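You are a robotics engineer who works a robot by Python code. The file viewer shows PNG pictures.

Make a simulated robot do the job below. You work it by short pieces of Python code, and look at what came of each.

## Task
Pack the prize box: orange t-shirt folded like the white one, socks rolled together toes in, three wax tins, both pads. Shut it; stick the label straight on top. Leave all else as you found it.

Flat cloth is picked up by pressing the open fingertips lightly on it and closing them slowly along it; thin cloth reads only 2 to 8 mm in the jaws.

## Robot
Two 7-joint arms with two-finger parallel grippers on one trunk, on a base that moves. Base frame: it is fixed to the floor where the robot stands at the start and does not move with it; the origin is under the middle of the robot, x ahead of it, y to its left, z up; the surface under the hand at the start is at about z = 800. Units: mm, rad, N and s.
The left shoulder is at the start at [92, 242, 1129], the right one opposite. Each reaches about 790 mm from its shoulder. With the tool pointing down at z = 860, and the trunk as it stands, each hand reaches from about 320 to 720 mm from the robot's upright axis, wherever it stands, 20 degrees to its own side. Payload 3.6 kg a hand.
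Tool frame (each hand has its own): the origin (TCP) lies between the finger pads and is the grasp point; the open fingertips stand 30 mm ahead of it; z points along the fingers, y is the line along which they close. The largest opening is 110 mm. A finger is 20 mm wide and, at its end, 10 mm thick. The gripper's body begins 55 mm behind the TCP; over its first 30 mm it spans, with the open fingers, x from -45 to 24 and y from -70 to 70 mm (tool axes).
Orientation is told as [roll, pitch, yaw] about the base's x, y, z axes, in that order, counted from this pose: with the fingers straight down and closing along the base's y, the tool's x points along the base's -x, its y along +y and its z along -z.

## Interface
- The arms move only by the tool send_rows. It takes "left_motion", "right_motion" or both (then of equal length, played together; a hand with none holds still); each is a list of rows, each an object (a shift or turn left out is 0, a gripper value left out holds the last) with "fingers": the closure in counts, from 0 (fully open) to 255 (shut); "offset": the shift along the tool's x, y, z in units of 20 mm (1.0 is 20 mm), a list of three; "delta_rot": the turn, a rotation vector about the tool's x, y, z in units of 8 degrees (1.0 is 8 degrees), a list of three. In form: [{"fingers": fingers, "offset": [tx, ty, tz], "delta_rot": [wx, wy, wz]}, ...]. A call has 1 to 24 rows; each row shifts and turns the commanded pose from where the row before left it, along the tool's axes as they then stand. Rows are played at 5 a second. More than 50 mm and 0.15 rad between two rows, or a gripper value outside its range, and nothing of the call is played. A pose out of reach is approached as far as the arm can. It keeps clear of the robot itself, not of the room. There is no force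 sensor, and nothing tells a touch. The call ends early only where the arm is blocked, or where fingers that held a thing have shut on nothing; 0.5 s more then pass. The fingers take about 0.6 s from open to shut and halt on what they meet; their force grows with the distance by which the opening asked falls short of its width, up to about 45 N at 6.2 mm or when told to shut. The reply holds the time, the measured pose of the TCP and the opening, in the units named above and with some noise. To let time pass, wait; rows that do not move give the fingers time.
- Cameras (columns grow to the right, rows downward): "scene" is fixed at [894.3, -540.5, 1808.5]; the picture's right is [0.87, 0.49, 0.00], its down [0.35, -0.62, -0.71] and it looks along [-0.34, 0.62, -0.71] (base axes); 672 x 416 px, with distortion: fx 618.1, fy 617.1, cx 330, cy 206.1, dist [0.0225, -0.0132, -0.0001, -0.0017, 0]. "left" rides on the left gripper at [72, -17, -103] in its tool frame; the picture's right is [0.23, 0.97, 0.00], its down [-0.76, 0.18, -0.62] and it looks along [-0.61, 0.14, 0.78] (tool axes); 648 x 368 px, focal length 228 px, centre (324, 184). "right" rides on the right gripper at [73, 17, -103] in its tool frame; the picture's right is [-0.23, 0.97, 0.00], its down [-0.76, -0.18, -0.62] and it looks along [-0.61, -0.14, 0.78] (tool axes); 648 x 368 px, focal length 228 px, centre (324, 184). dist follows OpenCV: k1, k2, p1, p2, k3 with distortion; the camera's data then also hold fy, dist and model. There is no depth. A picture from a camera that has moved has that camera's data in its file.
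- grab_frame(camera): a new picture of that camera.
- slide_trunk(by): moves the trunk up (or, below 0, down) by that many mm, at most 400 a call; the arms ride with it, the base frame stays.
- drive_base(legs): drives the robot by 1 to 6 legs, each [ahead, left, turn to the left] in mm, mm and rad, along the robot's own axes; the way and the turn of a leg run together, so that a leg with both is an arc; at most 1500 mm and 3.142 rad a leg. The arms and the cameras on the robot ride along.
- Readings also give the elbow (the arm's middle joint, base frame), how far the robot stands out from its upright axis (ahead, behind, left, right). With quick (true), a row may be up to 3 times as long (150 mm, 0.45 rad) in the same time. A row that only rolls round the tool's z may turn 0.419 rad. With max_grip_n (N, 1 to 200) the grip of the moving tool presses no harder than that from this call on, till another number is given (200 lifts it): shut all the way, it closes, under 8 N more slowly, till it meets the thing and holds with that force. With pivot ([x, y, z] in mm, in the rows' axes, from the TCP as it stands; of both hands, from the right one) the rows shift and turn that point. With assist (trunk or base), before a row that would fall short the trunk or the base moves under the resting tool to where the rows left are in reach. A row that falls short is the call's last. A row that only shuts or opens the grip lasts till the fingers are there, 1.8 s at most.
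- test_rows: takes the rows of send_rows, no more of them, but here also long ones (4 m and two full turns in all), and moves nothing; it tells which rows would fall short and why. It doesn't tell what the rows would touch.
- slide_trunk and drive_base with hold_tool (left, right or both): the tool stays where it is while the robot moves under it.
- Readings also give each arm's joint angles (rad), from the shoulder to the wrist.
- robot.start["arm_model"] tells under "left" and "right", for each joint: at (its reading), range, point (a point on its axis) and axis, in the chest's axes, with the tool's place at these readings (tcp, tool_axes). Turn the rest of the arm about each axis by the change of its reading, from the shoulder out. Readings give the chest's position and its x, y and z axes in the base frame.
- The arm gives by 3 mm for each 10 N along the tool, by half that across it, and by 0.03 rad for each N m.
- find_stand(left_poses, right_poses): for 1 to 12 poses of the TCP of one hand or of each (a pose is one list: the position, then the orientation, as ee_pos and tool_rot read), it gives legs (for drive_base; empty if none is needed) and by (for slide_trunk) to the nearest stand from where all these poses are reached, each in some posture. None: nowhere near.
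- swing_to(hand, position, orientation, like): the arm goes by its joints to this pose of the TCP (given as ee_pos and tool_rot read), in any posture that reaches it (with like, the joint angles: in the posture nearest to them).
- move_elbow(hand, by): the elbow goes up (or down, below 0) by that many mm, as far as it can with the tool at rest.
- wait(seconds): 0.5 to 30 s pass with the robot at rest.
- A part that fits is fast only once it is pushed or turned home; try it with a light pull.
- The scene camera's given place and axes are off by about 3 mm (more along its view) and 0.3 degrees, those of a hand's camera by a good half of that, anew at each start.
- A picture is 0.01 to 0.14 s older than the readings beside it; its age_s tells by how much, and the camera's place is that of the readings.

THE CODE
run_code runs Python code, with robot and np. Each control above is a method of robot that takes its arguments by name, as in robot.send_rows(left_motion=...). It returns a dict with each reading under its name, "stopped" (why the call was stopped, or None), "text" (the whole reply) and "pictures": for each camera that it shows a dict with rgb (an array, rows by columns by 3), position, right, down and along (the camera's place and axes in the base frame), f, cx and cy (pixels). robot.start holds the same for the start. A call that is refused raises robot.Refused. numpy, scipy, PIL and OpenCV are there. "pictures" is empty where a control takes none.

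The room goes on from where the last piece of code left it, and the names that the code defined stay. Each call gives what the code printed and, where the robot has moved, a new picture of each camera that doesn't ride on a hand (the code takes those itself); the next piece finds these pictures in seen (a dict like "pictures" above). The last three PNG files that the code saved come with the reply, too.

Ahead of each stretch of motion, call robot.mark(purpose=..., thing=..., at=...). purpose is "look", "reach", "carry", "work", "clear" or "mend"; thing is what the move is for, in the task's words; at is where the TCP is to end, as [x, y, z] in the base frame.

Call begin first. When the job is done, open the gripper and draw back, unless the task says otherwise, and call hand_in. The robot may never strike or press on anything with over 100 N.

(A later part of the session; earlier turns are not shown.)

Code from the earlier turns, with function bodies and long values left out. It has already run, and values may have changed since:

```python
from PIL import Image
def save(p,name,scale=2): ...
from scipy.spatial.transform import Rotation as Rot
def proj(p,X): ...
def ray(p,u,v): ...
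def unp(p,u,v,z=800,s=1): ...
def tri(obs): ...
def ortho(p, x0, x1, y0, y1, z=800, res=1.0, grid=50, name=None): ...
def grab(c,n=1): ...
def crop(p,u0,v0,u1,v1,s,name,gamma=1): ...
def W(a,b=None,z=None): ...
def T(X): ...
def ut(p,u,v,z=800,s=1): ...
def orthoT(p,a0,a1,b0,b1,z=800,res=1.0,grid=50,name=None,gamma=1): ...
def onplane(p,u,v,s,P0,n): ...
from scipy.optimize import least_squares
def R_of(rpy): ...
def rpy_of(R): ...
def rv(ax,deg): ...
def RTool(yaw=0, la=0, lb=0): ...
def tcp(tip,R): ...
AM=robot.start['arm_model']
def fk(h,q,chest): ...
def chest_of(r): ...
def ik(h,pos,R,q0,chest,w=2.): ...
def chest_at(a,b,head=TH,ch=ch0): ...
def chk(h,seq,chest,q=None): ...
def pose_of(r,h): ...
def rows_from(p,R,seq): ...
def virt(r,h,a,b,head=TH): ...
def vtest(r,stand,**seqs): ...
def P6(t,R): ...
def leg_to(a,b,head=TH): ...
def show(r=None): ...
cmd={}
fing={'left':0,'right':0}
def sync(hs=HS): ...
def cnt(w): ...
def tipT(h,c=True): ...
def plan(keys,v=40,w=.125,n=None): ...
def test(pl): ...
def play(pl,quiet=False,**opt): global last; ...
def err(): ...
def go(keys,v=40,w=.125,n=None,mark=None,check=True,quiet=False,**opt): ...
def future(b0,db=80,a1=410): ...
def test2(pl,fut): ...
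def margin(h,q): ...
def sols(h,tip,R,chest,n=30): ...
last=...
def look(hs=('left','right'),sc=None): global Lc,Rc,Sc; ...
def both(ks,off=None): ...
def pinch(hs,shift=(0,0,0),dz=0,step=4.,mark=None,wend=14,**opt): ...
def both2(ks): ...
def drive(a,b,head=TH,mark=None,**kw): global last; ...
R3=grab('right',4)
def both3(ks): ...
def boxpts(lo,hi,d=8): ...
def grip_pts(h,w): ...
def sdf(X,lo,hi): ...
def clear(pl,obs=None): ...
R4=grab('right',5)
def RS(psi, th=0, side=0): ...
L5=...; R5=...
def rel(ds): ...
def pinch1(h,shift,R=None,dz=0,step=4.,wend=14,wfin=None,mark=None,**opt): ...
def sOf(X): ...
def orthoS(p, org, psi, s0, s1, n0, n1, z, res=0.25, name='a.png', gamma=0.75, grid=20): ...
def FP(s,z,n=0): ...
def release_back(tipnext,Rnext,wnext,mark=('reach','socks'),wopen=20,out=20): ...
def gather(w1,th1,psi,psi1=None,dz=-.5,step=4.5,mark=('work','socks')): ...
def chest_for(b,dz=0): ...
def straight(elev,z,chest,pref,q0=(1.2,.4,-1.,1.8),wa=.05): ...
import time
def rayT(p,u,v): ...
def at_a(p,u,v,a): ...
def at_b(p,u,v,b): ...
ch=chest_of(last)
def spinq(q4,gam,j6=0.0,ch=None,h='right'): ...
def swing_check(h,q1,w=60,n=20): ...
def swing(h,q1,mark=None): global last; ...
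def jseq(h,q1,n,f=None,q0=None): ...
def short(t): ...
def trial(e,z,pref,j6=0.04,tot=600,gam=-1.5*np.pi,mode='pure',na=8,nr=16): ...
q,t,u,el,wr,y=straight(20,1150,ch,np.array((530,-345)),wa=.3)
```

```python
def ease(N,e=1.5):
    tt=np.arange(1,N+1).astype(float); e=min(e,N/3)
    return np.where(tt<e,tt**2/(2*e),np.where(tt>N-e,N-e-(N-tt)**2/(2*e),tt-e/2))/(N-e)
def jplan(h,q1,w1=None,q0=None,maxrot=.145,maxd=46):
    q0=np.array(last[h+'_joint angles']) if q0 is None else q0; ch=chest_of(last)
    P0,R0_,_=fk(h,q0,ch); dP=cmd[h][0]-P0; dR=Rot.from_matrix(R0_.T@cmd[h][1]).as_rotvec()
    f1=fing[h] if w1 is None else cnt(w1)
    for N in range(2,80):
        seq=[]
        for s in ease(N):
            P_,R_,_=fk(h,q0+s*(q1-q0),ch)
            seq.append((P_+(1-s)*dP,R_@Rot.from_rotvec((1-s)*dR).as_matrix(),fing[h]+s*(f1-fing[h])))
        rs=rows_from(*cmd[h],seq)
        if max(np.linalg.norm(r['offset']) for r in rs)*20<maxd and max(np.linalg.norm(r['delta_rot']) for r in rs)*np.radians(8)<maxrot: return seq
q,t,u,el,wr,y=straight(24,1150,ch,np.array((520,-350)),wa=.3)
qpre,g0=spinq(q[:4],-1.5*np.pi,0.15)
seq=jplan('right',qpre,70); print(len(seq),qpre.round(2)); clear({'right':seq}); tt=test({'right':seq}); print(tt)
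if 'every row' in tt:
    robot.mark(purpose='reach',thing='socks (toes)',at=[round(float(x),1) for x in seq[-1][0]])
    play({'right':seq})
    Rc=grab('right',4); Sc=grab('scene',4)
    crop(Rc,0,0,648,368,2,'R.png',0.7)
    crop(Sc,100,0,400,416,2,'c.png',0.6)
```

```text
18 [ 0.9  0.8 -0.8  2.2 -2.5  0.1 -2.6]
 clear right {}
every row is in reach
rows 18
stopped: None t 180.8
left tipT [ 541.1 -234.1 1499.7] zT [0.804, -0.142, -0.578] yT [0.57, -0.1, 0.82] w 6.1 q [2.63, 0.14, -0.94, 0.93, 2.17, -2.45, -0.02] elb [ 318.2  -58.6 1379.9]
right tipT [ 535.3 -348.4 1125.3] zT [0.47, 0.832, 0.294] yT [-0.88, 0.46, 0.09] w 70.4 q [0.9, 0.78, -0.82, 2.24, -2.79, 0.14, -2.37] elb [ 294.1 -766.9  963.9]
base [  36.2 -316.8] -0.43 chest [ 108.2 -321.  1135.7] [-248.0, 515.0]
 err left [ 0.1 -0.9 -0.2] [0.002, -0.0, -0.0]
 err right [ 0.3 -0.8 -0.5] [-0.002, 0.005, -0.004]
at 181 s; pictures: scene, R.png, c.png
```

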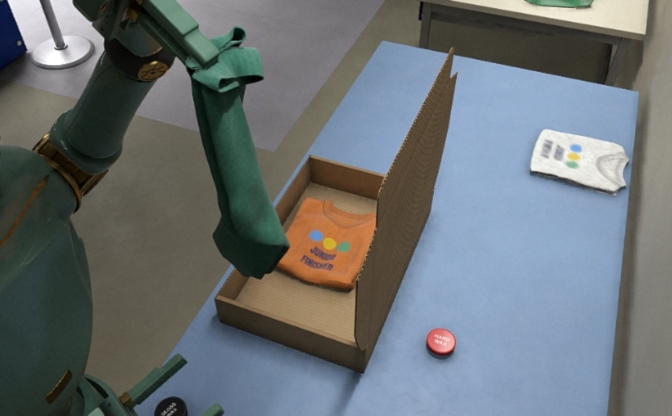

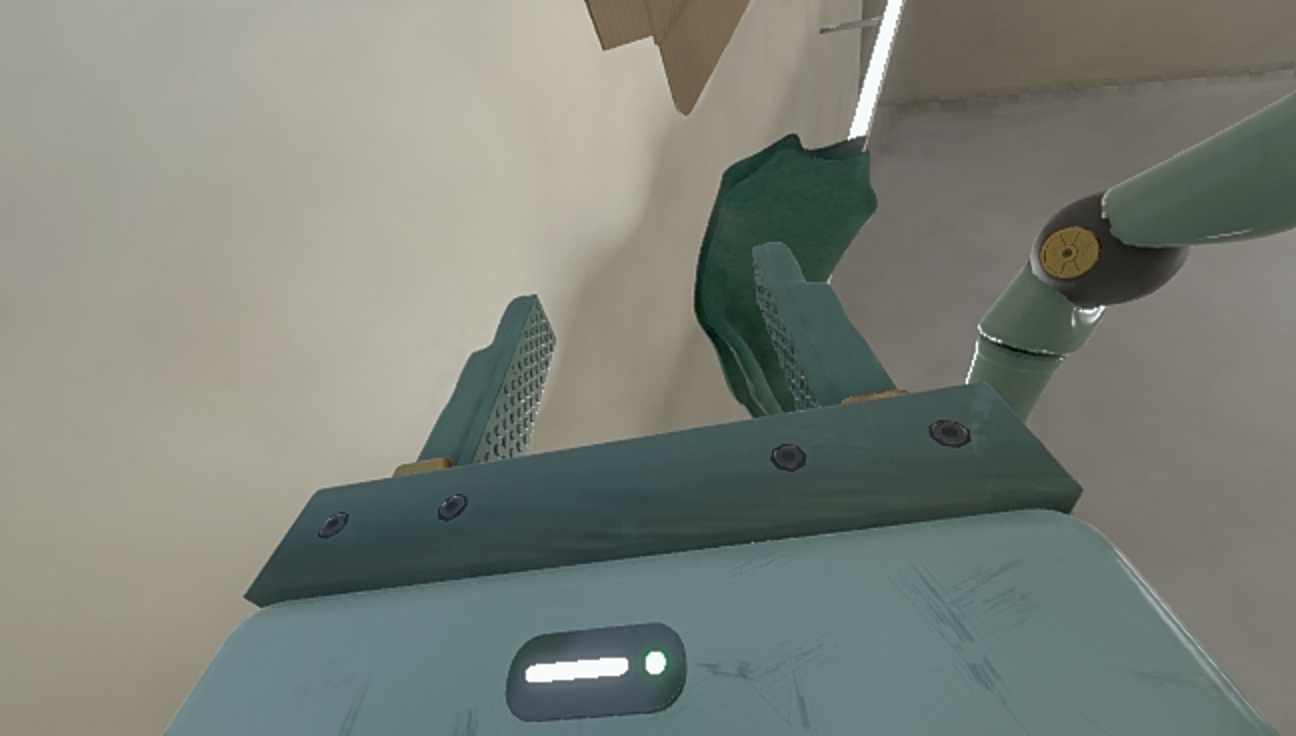

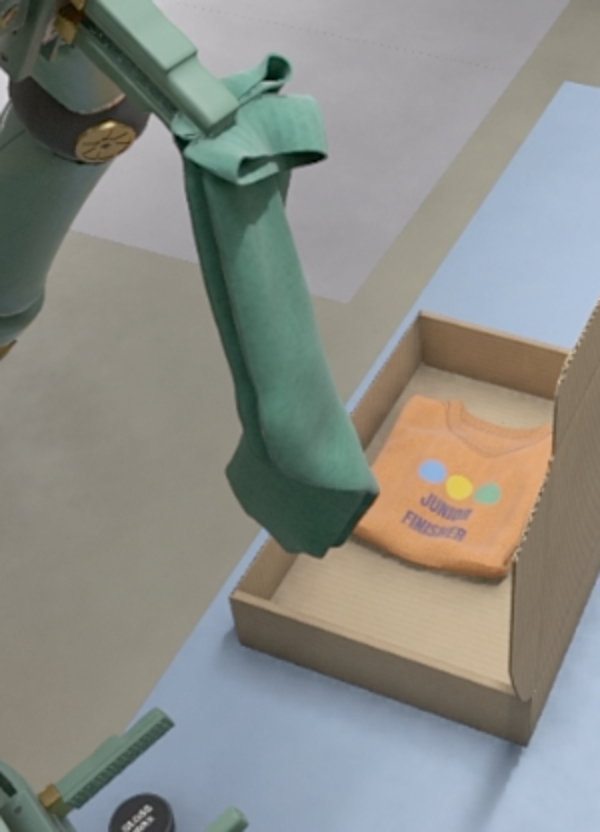

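```python
from PIL import ImageDraw
def epi(pA,ptsA,pB,box,s,name,gamma=.6,rng=(550,1000)):
    u0,v0,u1,v1=box
    a=(255*(pB['rgb'][v0:v1,u0:u1]/255.)**gamma).astype(np.uint8)
    im=Image.fromarray(a).resize(((u1-u0)*s,(v1-v0)*s),Image.BICUBIC); d=ImageDraw.Draw(im)
    cols=['red','yellow','cyan','magenta','white','orange','blue','lime','pink']
    for i,(k,(u,v)) in enumerate(ptsA.items()):
        dd=ray(pA,u,v); X=pA['position']+np.outer(np.linspace(*rng,40),dd); uv=(proj(pB,X)+.5-[u0,v0])*s
        uv=uv[uv[:,0]>-5000]
        d.line([tuple(x) for x in uv],fill=cols[i%9],width=1)
        ins=[x for x in uv if 10<x[0]<im.size[0]-40 and 10<x[1]<im.size[1]-10]
        if ins: d.text(tuple(ins[0]),k,fill=cols[i%9])
    im.save(name)
pS={k:(180+u/7,150+v/7) for k,(u,v) in pts_.items()} if 'pts_' in globals() else None
pts_={'heel':(765,675),'lft':(240,590),'notch':(295,465),'instep2':(385,550),'toe1':(445,878),'toe2':(565,900),'toe3':(635,858),'k':(305,735)}
pS={k:(180+u/7,150+v/7) for k,(u,v) in pts_.items()}
epi(Sc,pS,Rc,(320,50,470,220),6,'d.png')
crop(Rc,320,50,470,220,6,'e.png',.5)
crop(Sc,180,150,320,300,7,'c.png',0.5)
```

```text
at 181 s; pictures: d.png, e.png, c.png
```

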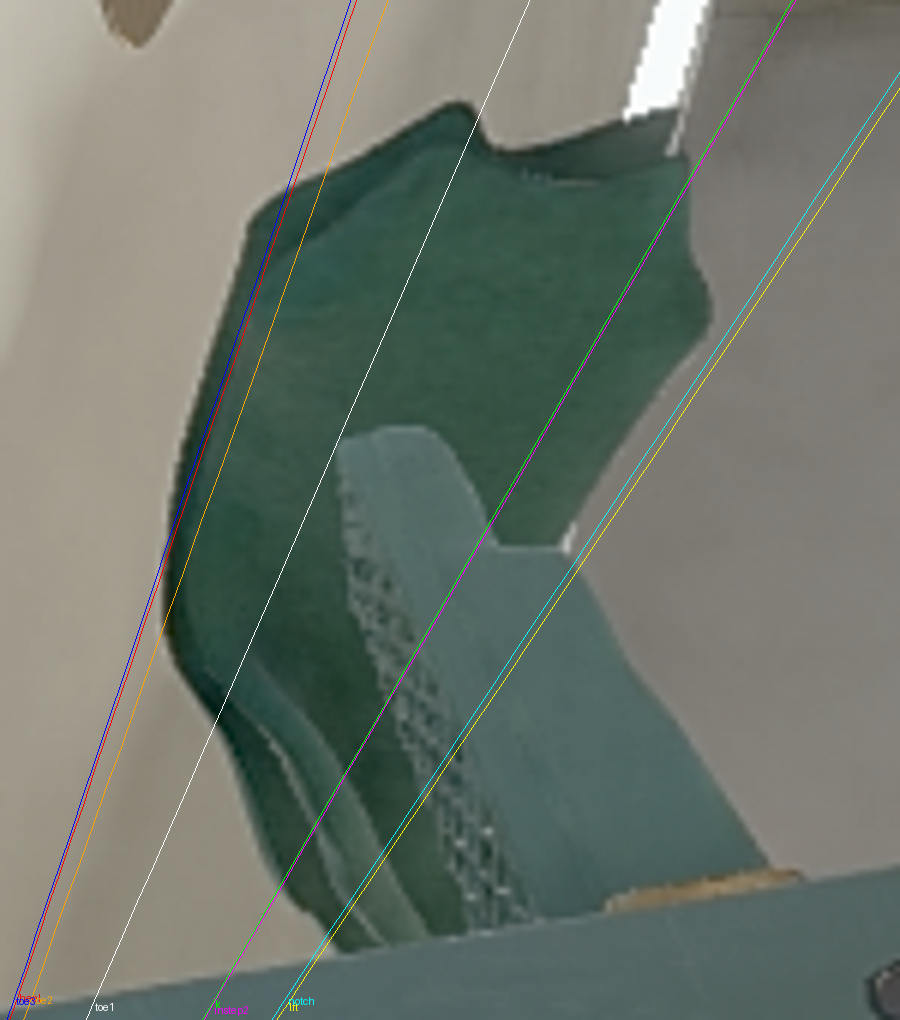

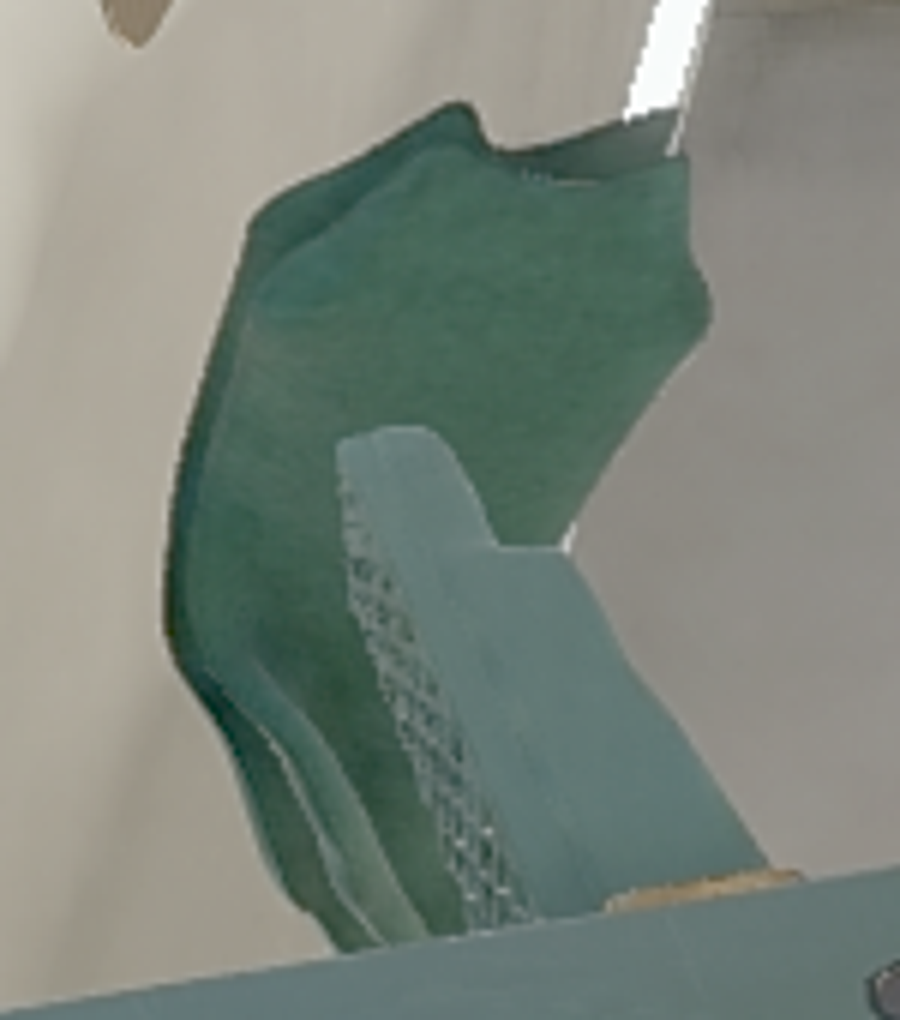

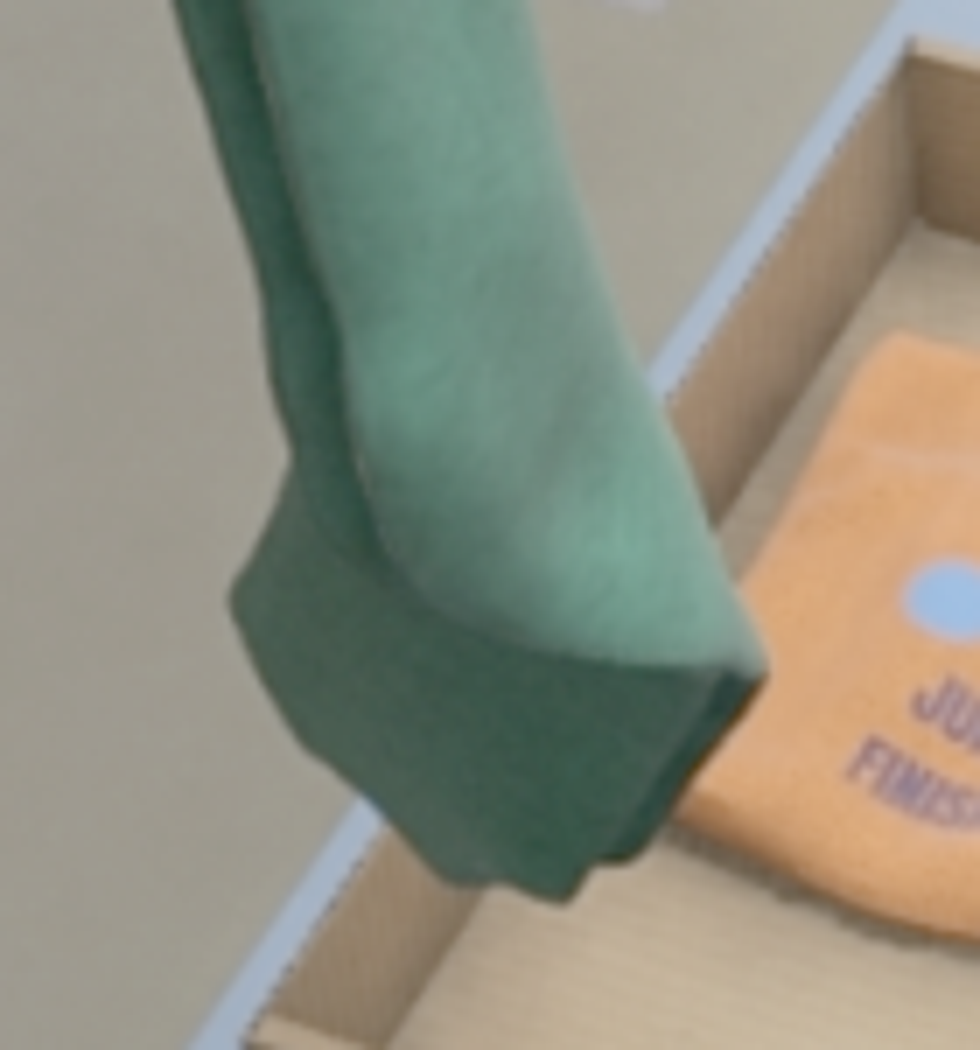

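```python
def cS(u,v): return (Sc,180+(u+.5)/7-.5,150+(v+.5)/7-.5,1)
def cR(u,v): return (Rc,320+(u+.5)/6-.5,50+(v+.5)/6-.5,1)
M={'heel':((765,675),(168,570)),'sh_out_front':((565,903),(268,285)),'sh_out_rear':((635,858),(250,220)),'toe_out_front':((448,880),(445,150)),'toe_out_rear':((470,885),(460,105)),'toe_in':((305,750),(685,160)),'sh_in':((230,600),(712,310))}
PT={}
for k,(a_,b_) in M.items():
    X,r=tri([cS(*a_),cR(*b_)]); PT[k]=T(X); print(k,T(X).round(),r.round(1))
```

```text
heel [ 601. -227. 1272.] [0.3 0.2]
sh_out_front [ 557. -226. 1187.] [1.4 1.6]
sh_out_rear [ 565. -210. 1185.] [2.2 2.4]
toe_out_front [ 526. -216. 1167.] [1.1 1.5]
toe_out_rear [ 526. -211. 1161.] [0.1 0.2]
toe_in [ 490. -205. 1178.] [0.6 0.8]
sh_in [ 481. -202. 1213.] [3.  3.6]
at 181 s; pictures: none, as the robot has not moved
```

```python
ch=chest_of(last)
for psi in (-170,-185,-200):
    for th in (-55,-70,-85):
        out=[]
        for tip in ((480,-240,1460),(480,-280,1440),(450,-240,1480)):
            pl=plan({'left':[(tip,RS(psi,th))]},v=40)
            out.append(short(test(pl)))
        q,e=ik('left',tcp(np.array([480,-240,1460.]),RS(psi,th)),RS(psi,th),np.array(last['left_joint angles']),ch)
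        print(psi,th,out,q.round(2).tolist(),round(e,1))
```

```text
-170 -55 ['OK', 'OK', 'OK'] [2.3, 0.26, -0.46, 0.99, 2.79, -2.51, -0.71] 0.0
-170 -70 ['OK', 'OK', 'OK'] [2.06, 0.22, -0.17, 1.29, 2.5, -2.3, -0.72] 0.0
-170 -85 ['OK', 'OK', 'OK'] [1.87, 0.1, 0.07, 1.54, 2.25, -2.17, -0.75] 0.0
-185 -55 [('13', 'joint 5 at its end (1 is at the shoulder)', '4.0', '0.105'), 'OK', ('12', 'joint 5 at its end (1 is at the shoulder)', '4.0', '0.087')] [2.27, 0.18, -0.32, 0.86, 2.85, -2.62, -0.82] 19.3
-185 -70 ['OK', 'OK', 'OK'] [2.1, 0.18, -0.15, 1.05, 2.73, -2.42, -0.87] 0.0
-185 -85 ['OK', 'OK', 'OK'] [1.89, 0.07, 0.1, 1.31, 2.48, -2.24, -0.89] 0.0
-200 -55 [('13', 'joint 5 at its end (1 is at the shoulder)', '3.0', '0.122'), ('14', 'joint 5 at its end (1 is at the shoulder)', '5.0', '0.122'), ('12', 'joint 5 at its end (1 is at the shoulder)', '3.0', '0.087')] [2.27, 0.08, -0.15, 0.7, 2.85, -2.72, -0.93] 48.4
-200 -70 [('16', 'joint 5 at its end (1 is at the shoulder)', '3.0', '0.087'), 'OK', ('15', 'joint 5 at its end (1 is at the shoulder)', '2.0', '0.052')] [2.12, 0.07, 0.0, 0.86, 2.85, -2.62, -0.88] 19.8
-200 -85 ['OK', 'OK', 'OK'] [1.96, 0.05, 0.08, 1.02, 2.77, -2.37, -0.99] 0.0
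at 181 s; pictures: scene
```

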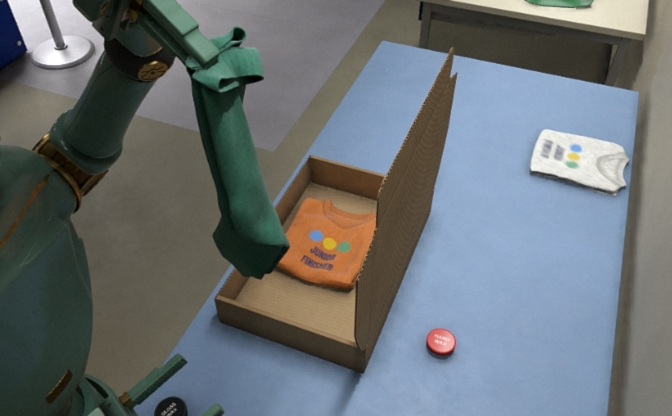

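```python
q,t,u,el,wr,y=straight(30,1140,ch,np.array((485,-205)),wa=.3)
qg,g0=spinq(q[:4],-1.5*np.pi+.0,0.15)
P_,R_,pts=fk('right',qg,ch); u=T(R_[:,2]); print(qg.round(2),T(P_+30*R_[:,2]).round(),'el',np.degrees(np.arcsin(u[2])),'az',np.degrees(np.arctan2(u[1],u[0])),'y',T(R_[:,1]).round(2),'elb',T(pts[3]).round())
azr=np.degrees(np.arctan2(u[1],u[0]))
psi=-185; Rl=RS(psi,-68)
off=rv([0,0,1],psi+100)@np.array([515-541,-211+234,1186-1500.])
C=T(P_+8*R_[:,2]); tipL=C-off; tipL[2]=1495; print('C',C,'tipL',tipL)
plL=plan({'left':[(tipL,Rl)]},v=30,w=.1)
N=len(plL['left'])
plR=plan({'right':[(T(P_+30*R_[:,2]),R_,80)]},n=N)
pl={**plL,**plR}; print(N,len(plR['right']),test(pl)); clear(pl)
```

```text
[ 0.9  0.3 -1.   2.  -2.7  0.1 -2.8] [ 497. -196. 1116.] el 22.904206817462647 az 70.2042880498193 y [-0.9  0.3  0.1] elb [ 330. -628.  903.]
C [ 489.9 -215.2 1107. ] tipL [ 469.3 -243.1 1495. ]
17 17 every row is in reach
 clear left {}
 clear right {}
at 181 s; pictures: scene
```

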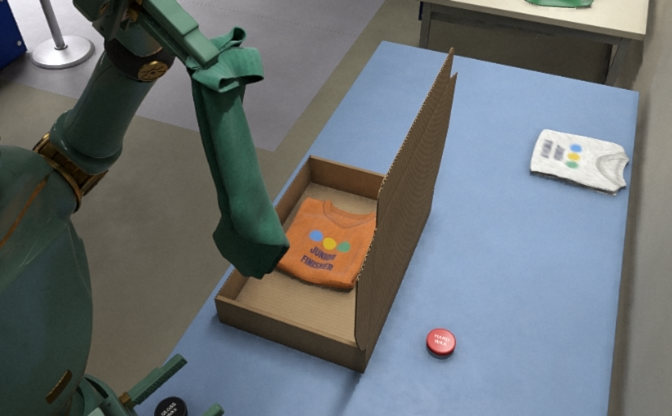

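```python
robot.mark(purpose='reach',thing='socks (toes)',at=[round(float(x),1) for x in P_])
play(pl)
time.sleep(2.0)
Rc=grab('right',4); Sc=grab('scene',4)
crop(Rc,0,0,648,368,2,'R.png',0.6)
crop(Sc,40,0,340,416,3,'c.png',0.55)
```

```text
rows 17
stopped: None t 184.7
left tipT [ 469.4 -244.  1495.2] zT [-0.084, -0.923, -0.376] yT [-0.03, -0.38, 0.93] w 4.8 q [2.3, 0.2, -0.31, 0.81, 2.82, -2.41, -0.95] elb [ 380.5  -27.9 1310. ]
right tipT [ 497.3 -196.7 1115.3] zT [0.311, 0.867, 0.389] yT [-0.95, 0.3, 0.08] w 79.6 q [0.89, 0.3, -0.98, 2.04, -2.81, 0.14, -2.63] elb [ 334.6 -631.8  907. ]
base [  36.2 -316.8] -0.43 chest [ 108.4 -321.  1135.3] [-248.0, 515.0]
 err left [ 0.1 -1.   0.2] [0.002, 0.005, -0.002]
 err right [ 0.5 -0.6 -0.2] [-0.001, -0.002, -0.0]
at 185 s; pictures: scene, R.png, c.png
```

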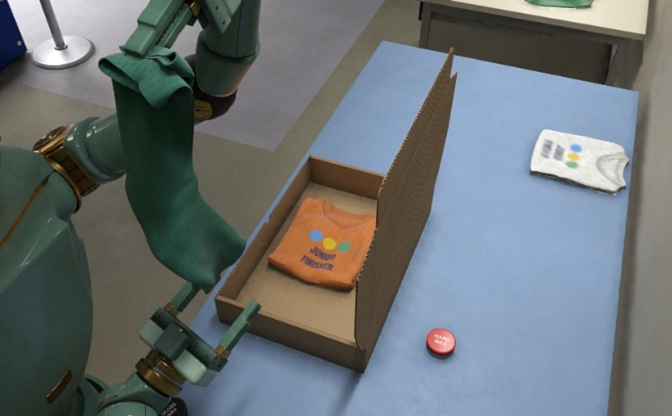

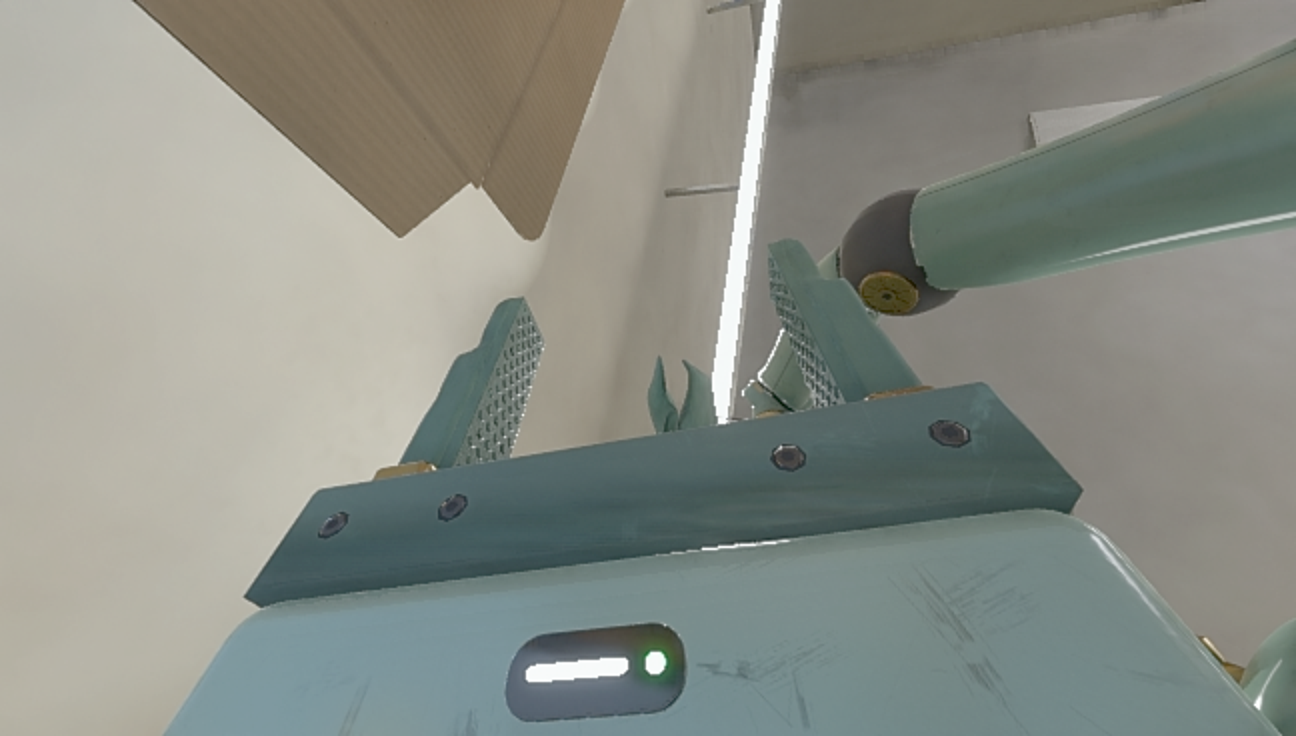

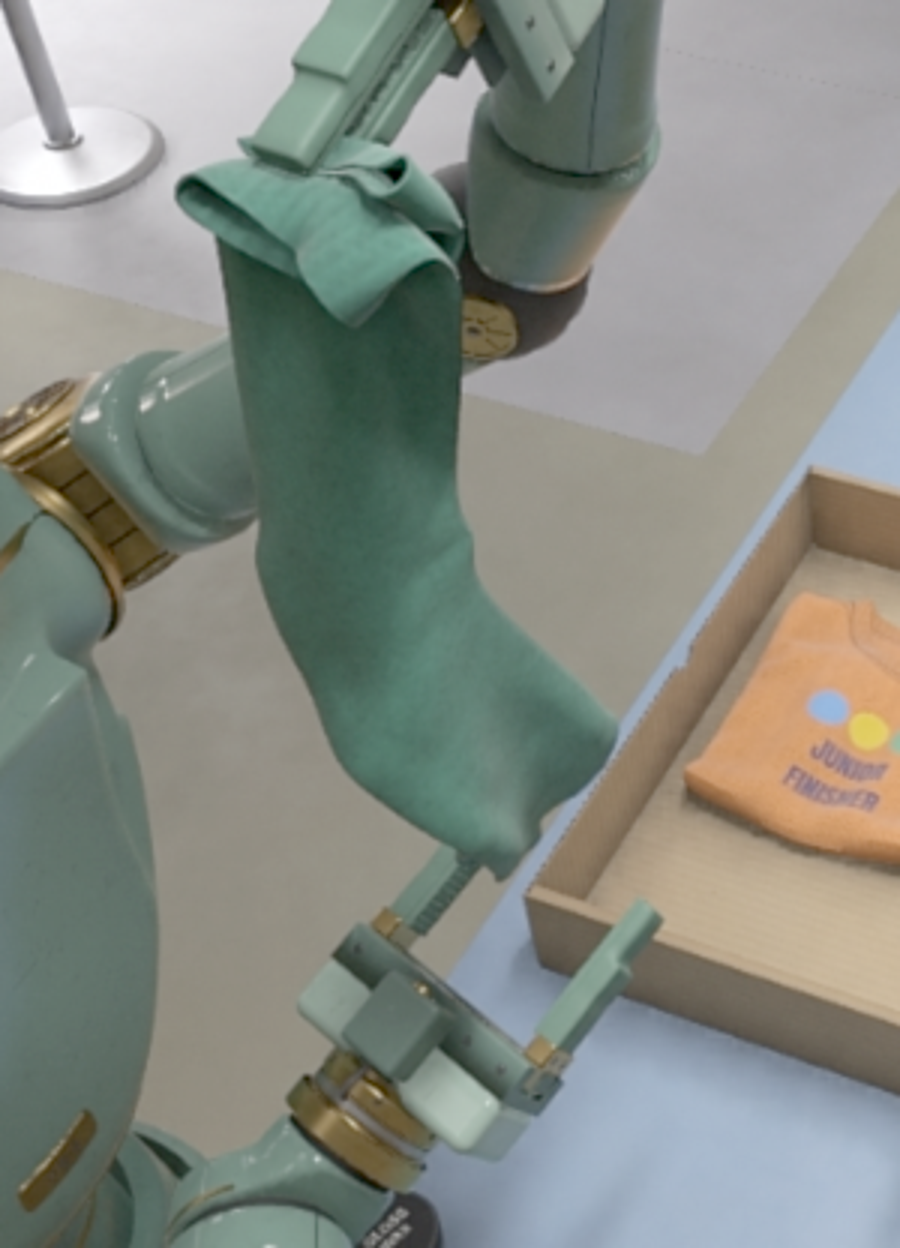

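```python
pR,RR=pose_of(last,'right')
def inTool(X,h='right'):
    p,R=pose_of(last,h); return R.T@(X-p)
def sc(u,v): return (40+(u+.5)/3-.5,(v+.5)/3-.5)
P2={'toe_in':(617,738),'notch':(545,815),'toe_out':(502,878),'sh_out':(335,752),'sh_out2':(440,840),'heel':(260,560),'instep':(475,570),'inner_edge':(560,665)}
for k,(u,v) in P2.items():
    print(k,[inTool(onplane(Sc,*sc(u,v),1,pR+y*RR[:,1],RR[:,1])).round().tolist() for y in (-10,0,10)])
for uv in ((660,357),(685,360)):
    X,r=tri([(Sc,*sc(617,738),1),(Rc,uv[0],uv[1],2)]); print(inTool(X).round(),r.round(1))
crop(Sc,140,200,270,320,8,'c.png',0.6)
crop(Rc,290,150,400,230,9,'d.png',0.8)
```

```text
toe_in [[-72.0, -10.0, 73.0], [-53.0, -0.0, 75.0], [-33.0, 10.0, 76.0]]
notch [[-77.0, -10.0, 28.0], [-58.0, -0.0, 29.0], [-39.0, 10.0, 29.0]]
toe_out [[-70.0, -10.0, -4.0], [-51.0, -0.0, -4.0], [-32.0, 10.0, -5.0]]
sh_out [[-230.0, -10.0, -3.0], [-215.0, 0.0, -3.0], [-200.0, 10.0, -4.0]]
sh_out2 [[-132.0, -10.0, -6.0], [-115.0, -0.0, -7.0], [-97.0, 10.0, -7.0]]
heel [[-330.0, -10.0, 30.0], [-317.0, 0.0, 30.0], [-305.0, 10.0, 31.0]]
instep [[-239.0, -10.0, 77.0], [-224.0, -0.0, 78.0], [-210.0, 10.0, 80.0]]
inner_edge [[-150.0, -10.0, 76.0], [-133.0, -0.0, 78.0], [-116.0, 10.0, 80.0]]
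[-60.  -6.  75.] [1.7 2.3]
[-60.   0.  73.] [2.8 3.9]
at 185 s; pictures: c.png, d.png
```

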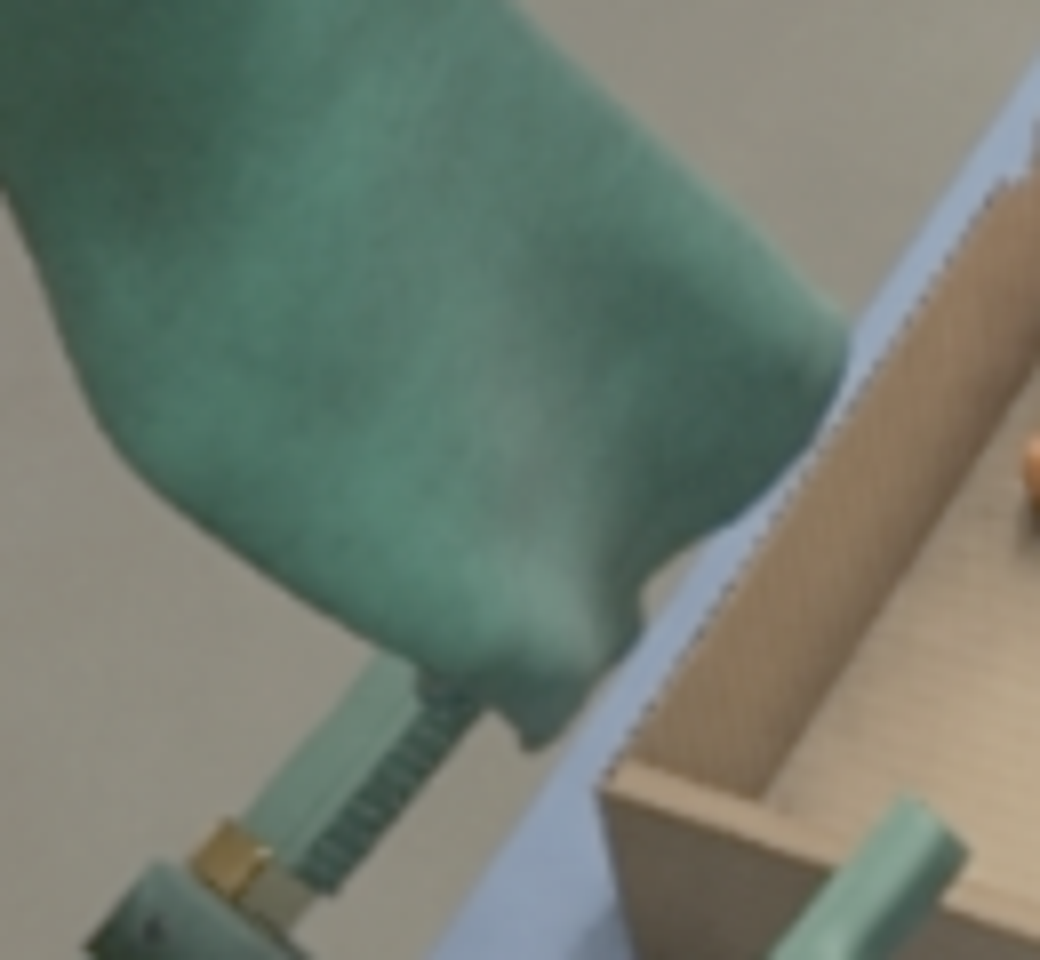

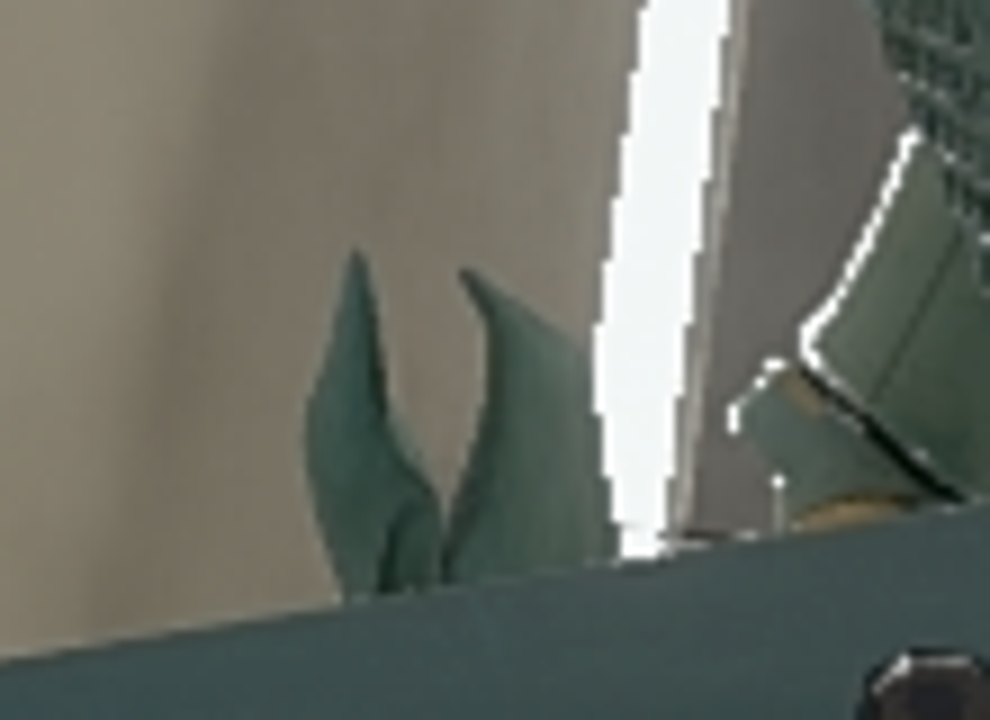

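```python
for uv in ((290+357/9,150+250/9),(290+462/9,150+270/9)):
    print([inTool(onplane(Rc,*uv,1,pR+z*RR[:,2],RR[:,2])).round().tolist() for z in (50,57,64,75)])
def sc8(u,v): return (140+(u+.5)/8-.5,200+(v+.5)/8-.5)
for uv in ((845,330),(820,430),(740,520),(645,590),(635,640),(535,750),(430,690)):
    print(uv,[inTool(onplane(Sc,*sc8(*uv),1,pR+y*RR[:,1],RR[:,1])).round().tolist() for y in (-15,-5,5)])
```

```text
[[-40.0, -5.0, 50.0], [-45.0, -6.0, 57.0], [-50.0, -7.0, 64.0], [-58.0, -8.0, 75.0]]
[[-44.0, 4.0, 50.0], [-50.0, 4.0, 57.0], [-55.0, 3.0, 64.0], [-64.0, 2.0, 75.0]]
(845, 330) [[-91.0, -15.0, 77.0], [-72.0, -5.0, 78.0], [-52.0, 5.0, 80.0]]
(820, 430) [[-75.0, -15.0, 63.0], [-55.0, -5.0, 64.0], [-36.0, 5.0, 65.0]]
(740, 520) [[-76.0, -15.0, 43.0], [-57.0, -5.0, 44.0], [-37.0, 5.0, 45.0]]
(645, 590) [[-86.0, -15.0, 25.0], [-67.0, -5.0, 25.0], [-47.0, 5.0, 26.0]]
(635, 640) [[-77.0, -15.0, 18.0], [-58.0, -5.0, 18.0], [-38.0, 5.0, 18.0]]
(535, 750) [[-79.0, -15.0, -5.0], [-60.0, -5.0, -5.0], [-41.0, 5.0, -6.0]]
(430, 690) [[-119.0, -15.0, -7.0], [-100.0, -5.0, -7.0], [-82.0, 5.0, -8.0]]
at 185 s; pictures: none, as the robot has not moved
```

```python
d=T(RR@np.array([68,0,-28.])); print(d)
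ok=go({'left':[(tipT('left')+d,None)],'right':[(None,None,50)]},v=16,mark=('carry','socks','left'))
time.sleep(.6)
Rc=grab('right',3); Sc=grab('scene',3)
crop(Rc,150,30,500,260,3,'R.png',0.6)
crop(Sc,100,200,290,380,6,'c.png',0.55)
```

```text
[ -5.6   2.6 -73.3]
rows 7
stopped: None t 187.4
left tipT [ 464.1 -240.1 1421.7] zT [-0.08, -0.924, -0.374] yT [-0.03, -0.37, 0.93] w 4.8 q [1.98, 0.26, -0.23, 1.29, 2.76, -2.3, -0.87] elb [ 418.2   -6.3 1224. ]
right tipT [ 497.8 -196.5 1115.4] zT [0.312, 0.866, 0.39] yT [-0.95, 0.3, 0.09] w 50.3 q [0.89, 0.29, -0.97, 2.04, -2.76, 0.14, -2.69] elb [ 333.8 -630.6  906. ]
base [  36.2 -316.8] -0.43 chest [ 108.7 -320.9 1135.3] [-248.0, 515.0]
 err left [ 0.4  0.4 -0.1] [-0.0, 0.0, 0.0]
 err right [ 1.  -0.4 -0.1] [0.001, -0.001, -0.001]
at 188 s; pictures: scene, R.png, c.png
```

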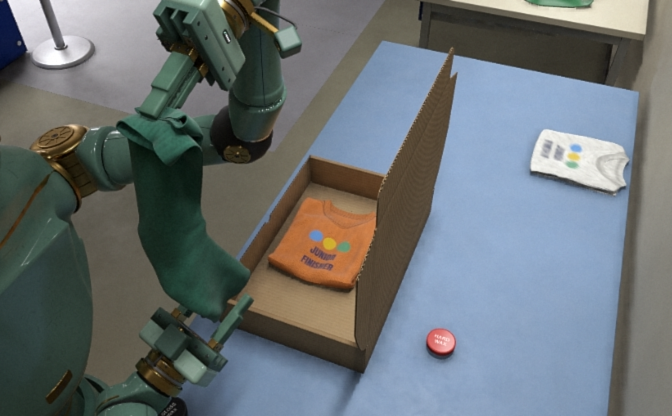

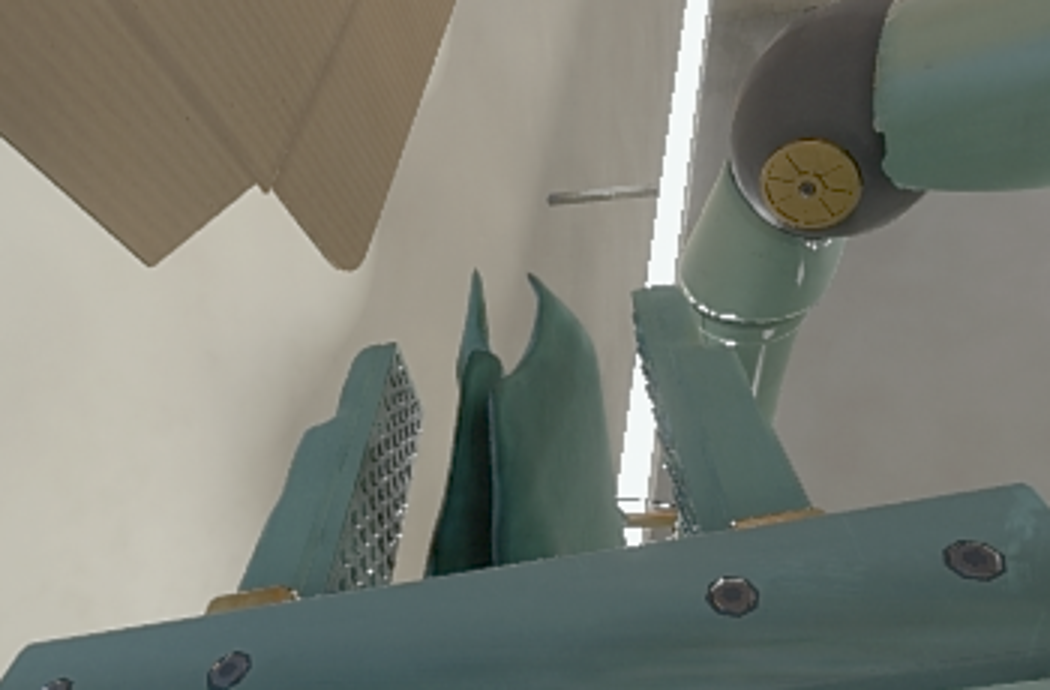

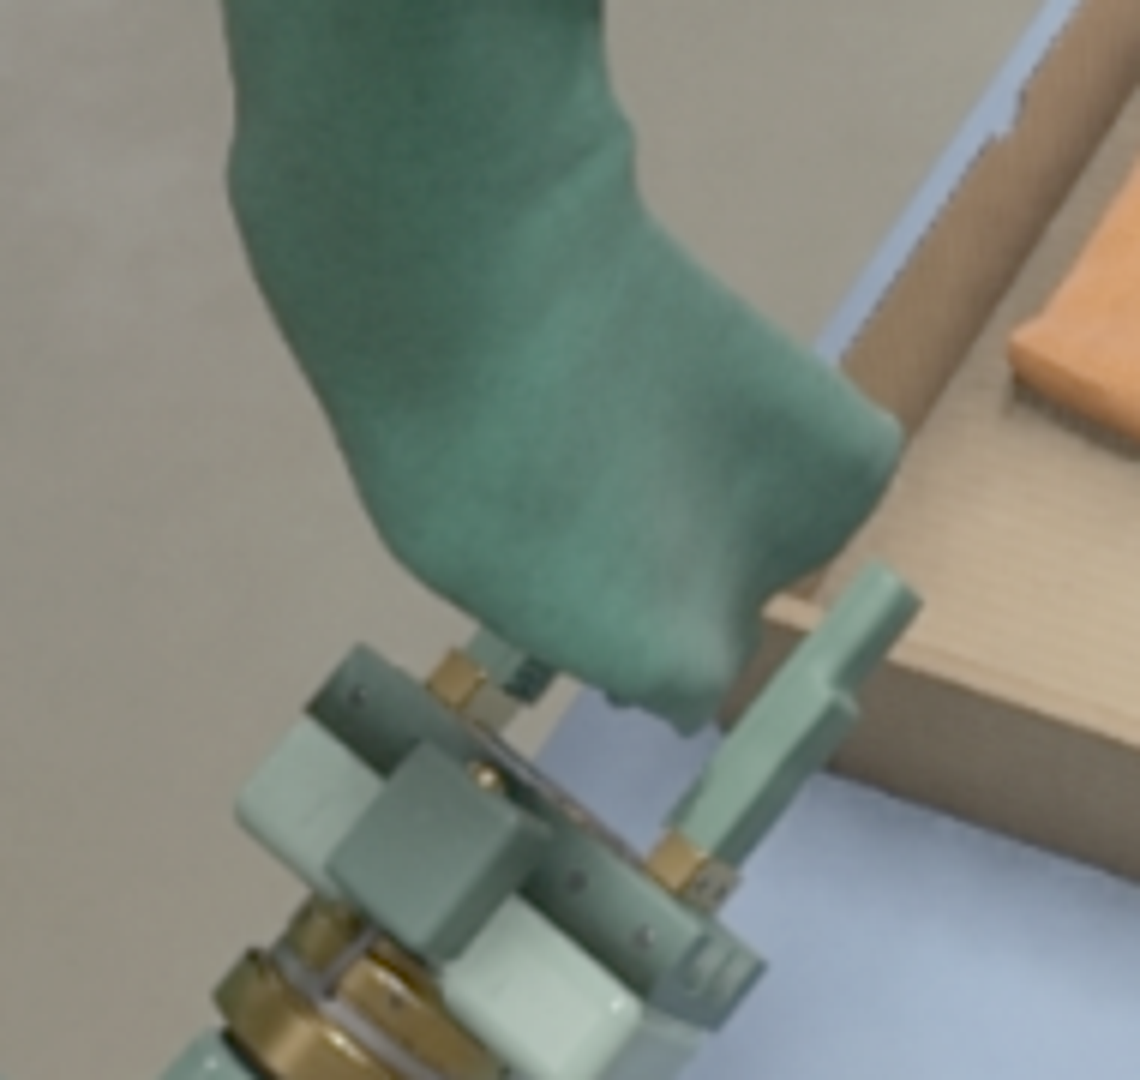

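```python
pR,RR=pose_of(last,'right')
Rv=dict(Rc); Rv['position']=Rc['position']+RR@np.array([68,0,-28.])
for a_,b_ in (((290+357/9,150+250/9),(150+476/3,30+270/3)),((290+462/9,150+270/9),(150+530/3,30+273/3))):
    X,r=tri([(Rv,*a_,1),(Rc,*b_,1)]); print('inner point',inTool(X).round(),r.round(1))
for uv in ((482,352),(505,378),(495,390)):
    print(uv,[inTool(onplane(Rc,150+uv[0]/3,30+uv[1]/3,1,pR+z*RR[:,2],RR[:,2])).round().tolist() for z in (-25,-15,-5,5)])
for uv in ((690,735),(720,700),(760,600),(850,530),(900,440),(620,705)):
    print(uv,[inTool(onplane(Sc,100+uv[0]/6,200+uv[1]/6,1,pR+y*RR[:,1],RR[:,1])).round().tolist() for y in (-6,0,6)])
```

```text
inner point [19. -6. 35.] [0.4 0.6]
inner point [18.  5. 30.] [1.  1.5]
(482, 352) [[32.0, 2.0, -25.0], [26.0, 0.0, -15.0], [21.0, -2.0, -5.0], [16.0, -4.0, 5.0]]
(505, 378) [[27.0, 4.0, -25.0], [21.0, 2.0, -15.0], [15.0, 1.0, -5.0], [9.0, -1.0, 5.0]]
(495, 390) [[26.0, 2.0, -25.0], [20.0, 0.0, -15.0], [13.0, -2.0, -5.0], [7.0, -3.0, 5.0]]
(690, 735) [[15.0, -6.0, -31.0], [28.0, -0.0, -32.0], [40.0, 6.0, -32.0]]
(720, 700) [[15.0, -6.0, -20.0], [28.0, 0.0, -21.0], [41.0, 6.0, -22.0]]
(760, 600) [[-3.0, -6.0, 3.0], [10.0, -0.0, 3.0], [22.0, 6.0, 3.0]]
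(850, 530) [[11.0, -6.0, 29.0], [24.0, 0.0, 29.0], [36.0, 6.0, 29.0]]
(900, 440) [[0.0, -6.0, 52.0], [13.0, -0.0, 52.0], [26.0, 6.0, 53.0]]
(620, 705) [[-24.0, -6.0, -34.0], [-12.0, -0.0, -34.0], [0.0, 6.0, -35.0]]
at 188 s; pictures: none, as the robot has not moved
```

```python
ch=chest_of(last)
qnow=np.array(last['right_joint angles'])
def q_for(el,gam,tip,j6=.15,q0=None):
    """near-straight wrist: net elevation el, tool-y angle gam (deg, unwrapped), tip in table frame"""
    lo,hi=np.array(AM['right']['range']).T
    x0=(qnow[:4] if q0 is None else q0[:4])
    def f(x):
        qq,_=spinq(x,np.radians(gam),j6,ch); P_,R_,_p=fk('right',qq,ch); u=T(R_[:,2])
        return np.r_[(np.degrees(np.arcsin(u[2]))-el)*10,T(P_+30*R_[:,2])-tip]
    s=least_squares(f,x0,bounds=(lo[:4]+.05,hi[:4]-.05))
    return spinq(s.x,np.radians(gam),j6,ch)[0]
G=[-270,-240,-180,-90,0,60,120,180,240,300,335]
EL=np.interp(G,[-270,-240,0,60,170,335],[6,3,3,7,22,20])
for g,e in zip(G,EL):
    qq=q_for(e,g,np.array([500,-200,1165.])); P_,R_,pp=fk('right',qq,ch); u=T(R_[:,2])
    print(g,round(e),qq.round(2).tolist(),T(P_+30*R_[:,2]).round(),'az',round(np.degrees(np.arctan2(u[1],u[0]))),'elb',T(pp[3]).round())
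for tip,psi,th in (((385,-175,1200),-185,-75),((385,-175,1150),-180,-60),((385,-165,1120),-175,-45),((385,-165,1080),-175,-45)):
    pl=plan({'left':[((420,-205,1340),RS(-185,-70)),(tip,RS(psi,th))]},v=35); print(tip,short(test(pl)))
```

```text
-270 6 [1.58, 0.52, -1.32, 2.03, -2.34, 0.15, -2.45] [ 500. -200. 1165.] az 80 elb [ 408. -694. 1085.]
-240 3 [1.66, 0.53, -1.37, 2.02, -2.06, 0.15, -2.16] [ 500. -200. 1165.] az 81 elb [ 409. -697. 1105.]
-180 3 [1.65, 0.53, -1.36, 1.99, -1.55, 0.15, -1.63] [ 500. -200. 1165.] az 83 elb [ 409. -696. 1103.]
-90 3 [1.69, 0.53, -1.41, 1.94, -0.78, 0.15, -0.81] [ 500. -200. 1165.] az 86 elb [ 410. -696. 1114.]
0 3 [1.79, 0.53, -1.52, 1.93, 0.02, 0.15, 0.02] [ 500. -200. 1165.] az 87 elb [ 410. -697. 1138.]
60 7 [1.73, 0.53, -1.51, 1.94, 0.5, 0.15, 0.53] [ 500. -200. 1165.] az 87 elb [ 410. -697. 1123.]
120 15 [1.53, 0.5, -1.38, 1.96, 0.94, 0.15, 0.99] [ 500. -200. 1165.] az 84 elb [ 407. -689. 1070.]
180 22 [1.35, 0.45, -1.25, 1.98, 1.38, 0.15, 1.45] [ 500. -200. 1165.] az 80 elb [ 397. -675. 1019.]
240 21 [1.34, 0.45, -1.25, 2.01, 1.9, 0.15, 1.99] [ 500. -200. 1165.] az 78 elb [ 396. -675. 1018.]
300 20 [1.3, 0.44, -1.21, 2.04, 2.4, 0.15, 2.52] [ 500. -200. 1165.] az 76 elb [ 394. -673. 1009.]
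335 20 [1.28, 0.43, -1.18, 2.04, 2.69, 0.15, 2.82] [ 500. -200. 1165.] az 76 elb [ 392. -670. 1002.]
(385, -175, 1200) OK
(385, -175, 1150) OK
(385, -165, 1120) OK
(385, -165, 1080) OK
at 188 s; pictures: scene
```

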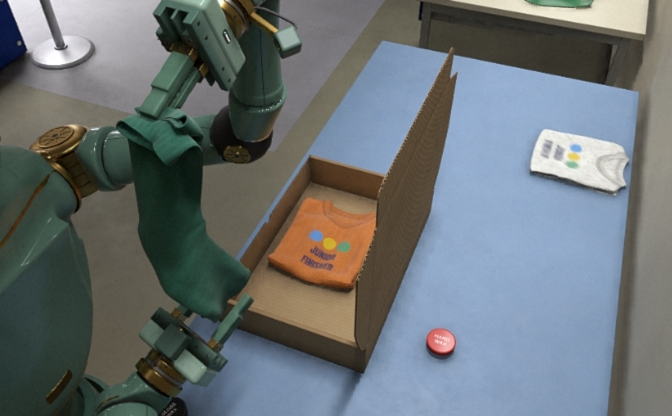

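```python
robot.mark(purpose='work',thing='socks: clamp toes',at=[round(float(x),1) for x in cmd['right'][0]])
last=robot.send_rows(right_motion=[{'fingers':255}],max_grip_n=200); fing['right']=255
show()
Rc=grab('right',3); Sc=grab('scene',3)
crop(Rc,150,30,500,260,3,'R.png',0.6)
crop(Sc,100,200,290,380,6,'c.png',0.55)
```

```text
stopped: None t 188.9
left tipT [ 463.3 -240.5 1421.7] zT [-0.08, -0.924, -0.374] yT [-0.03, -0.37, 0.93] w 4.8 q [1.98, 0.26, -0.23, 1.29, 2.76, -2.3, -0.87] elb [ 418.3   -6.3 1223. ]
right tipT [ 498.  -196.5 1115.4] zT [0.313, 0.867, 0.388] yT [-0.95, 0.3, 0.09] w 3.7 q [0.89, 0.29, -0.97, 2.04, -2.75, 0.14, -2.69] elb [ 333.8 -630.6  906. ]
base [  36.2 -316.8] -0.43 chest [ 108.4 -321.  1135.3] [-248.0, 515.0]
at 189 s; pictures: scene, R.png, c.png
```

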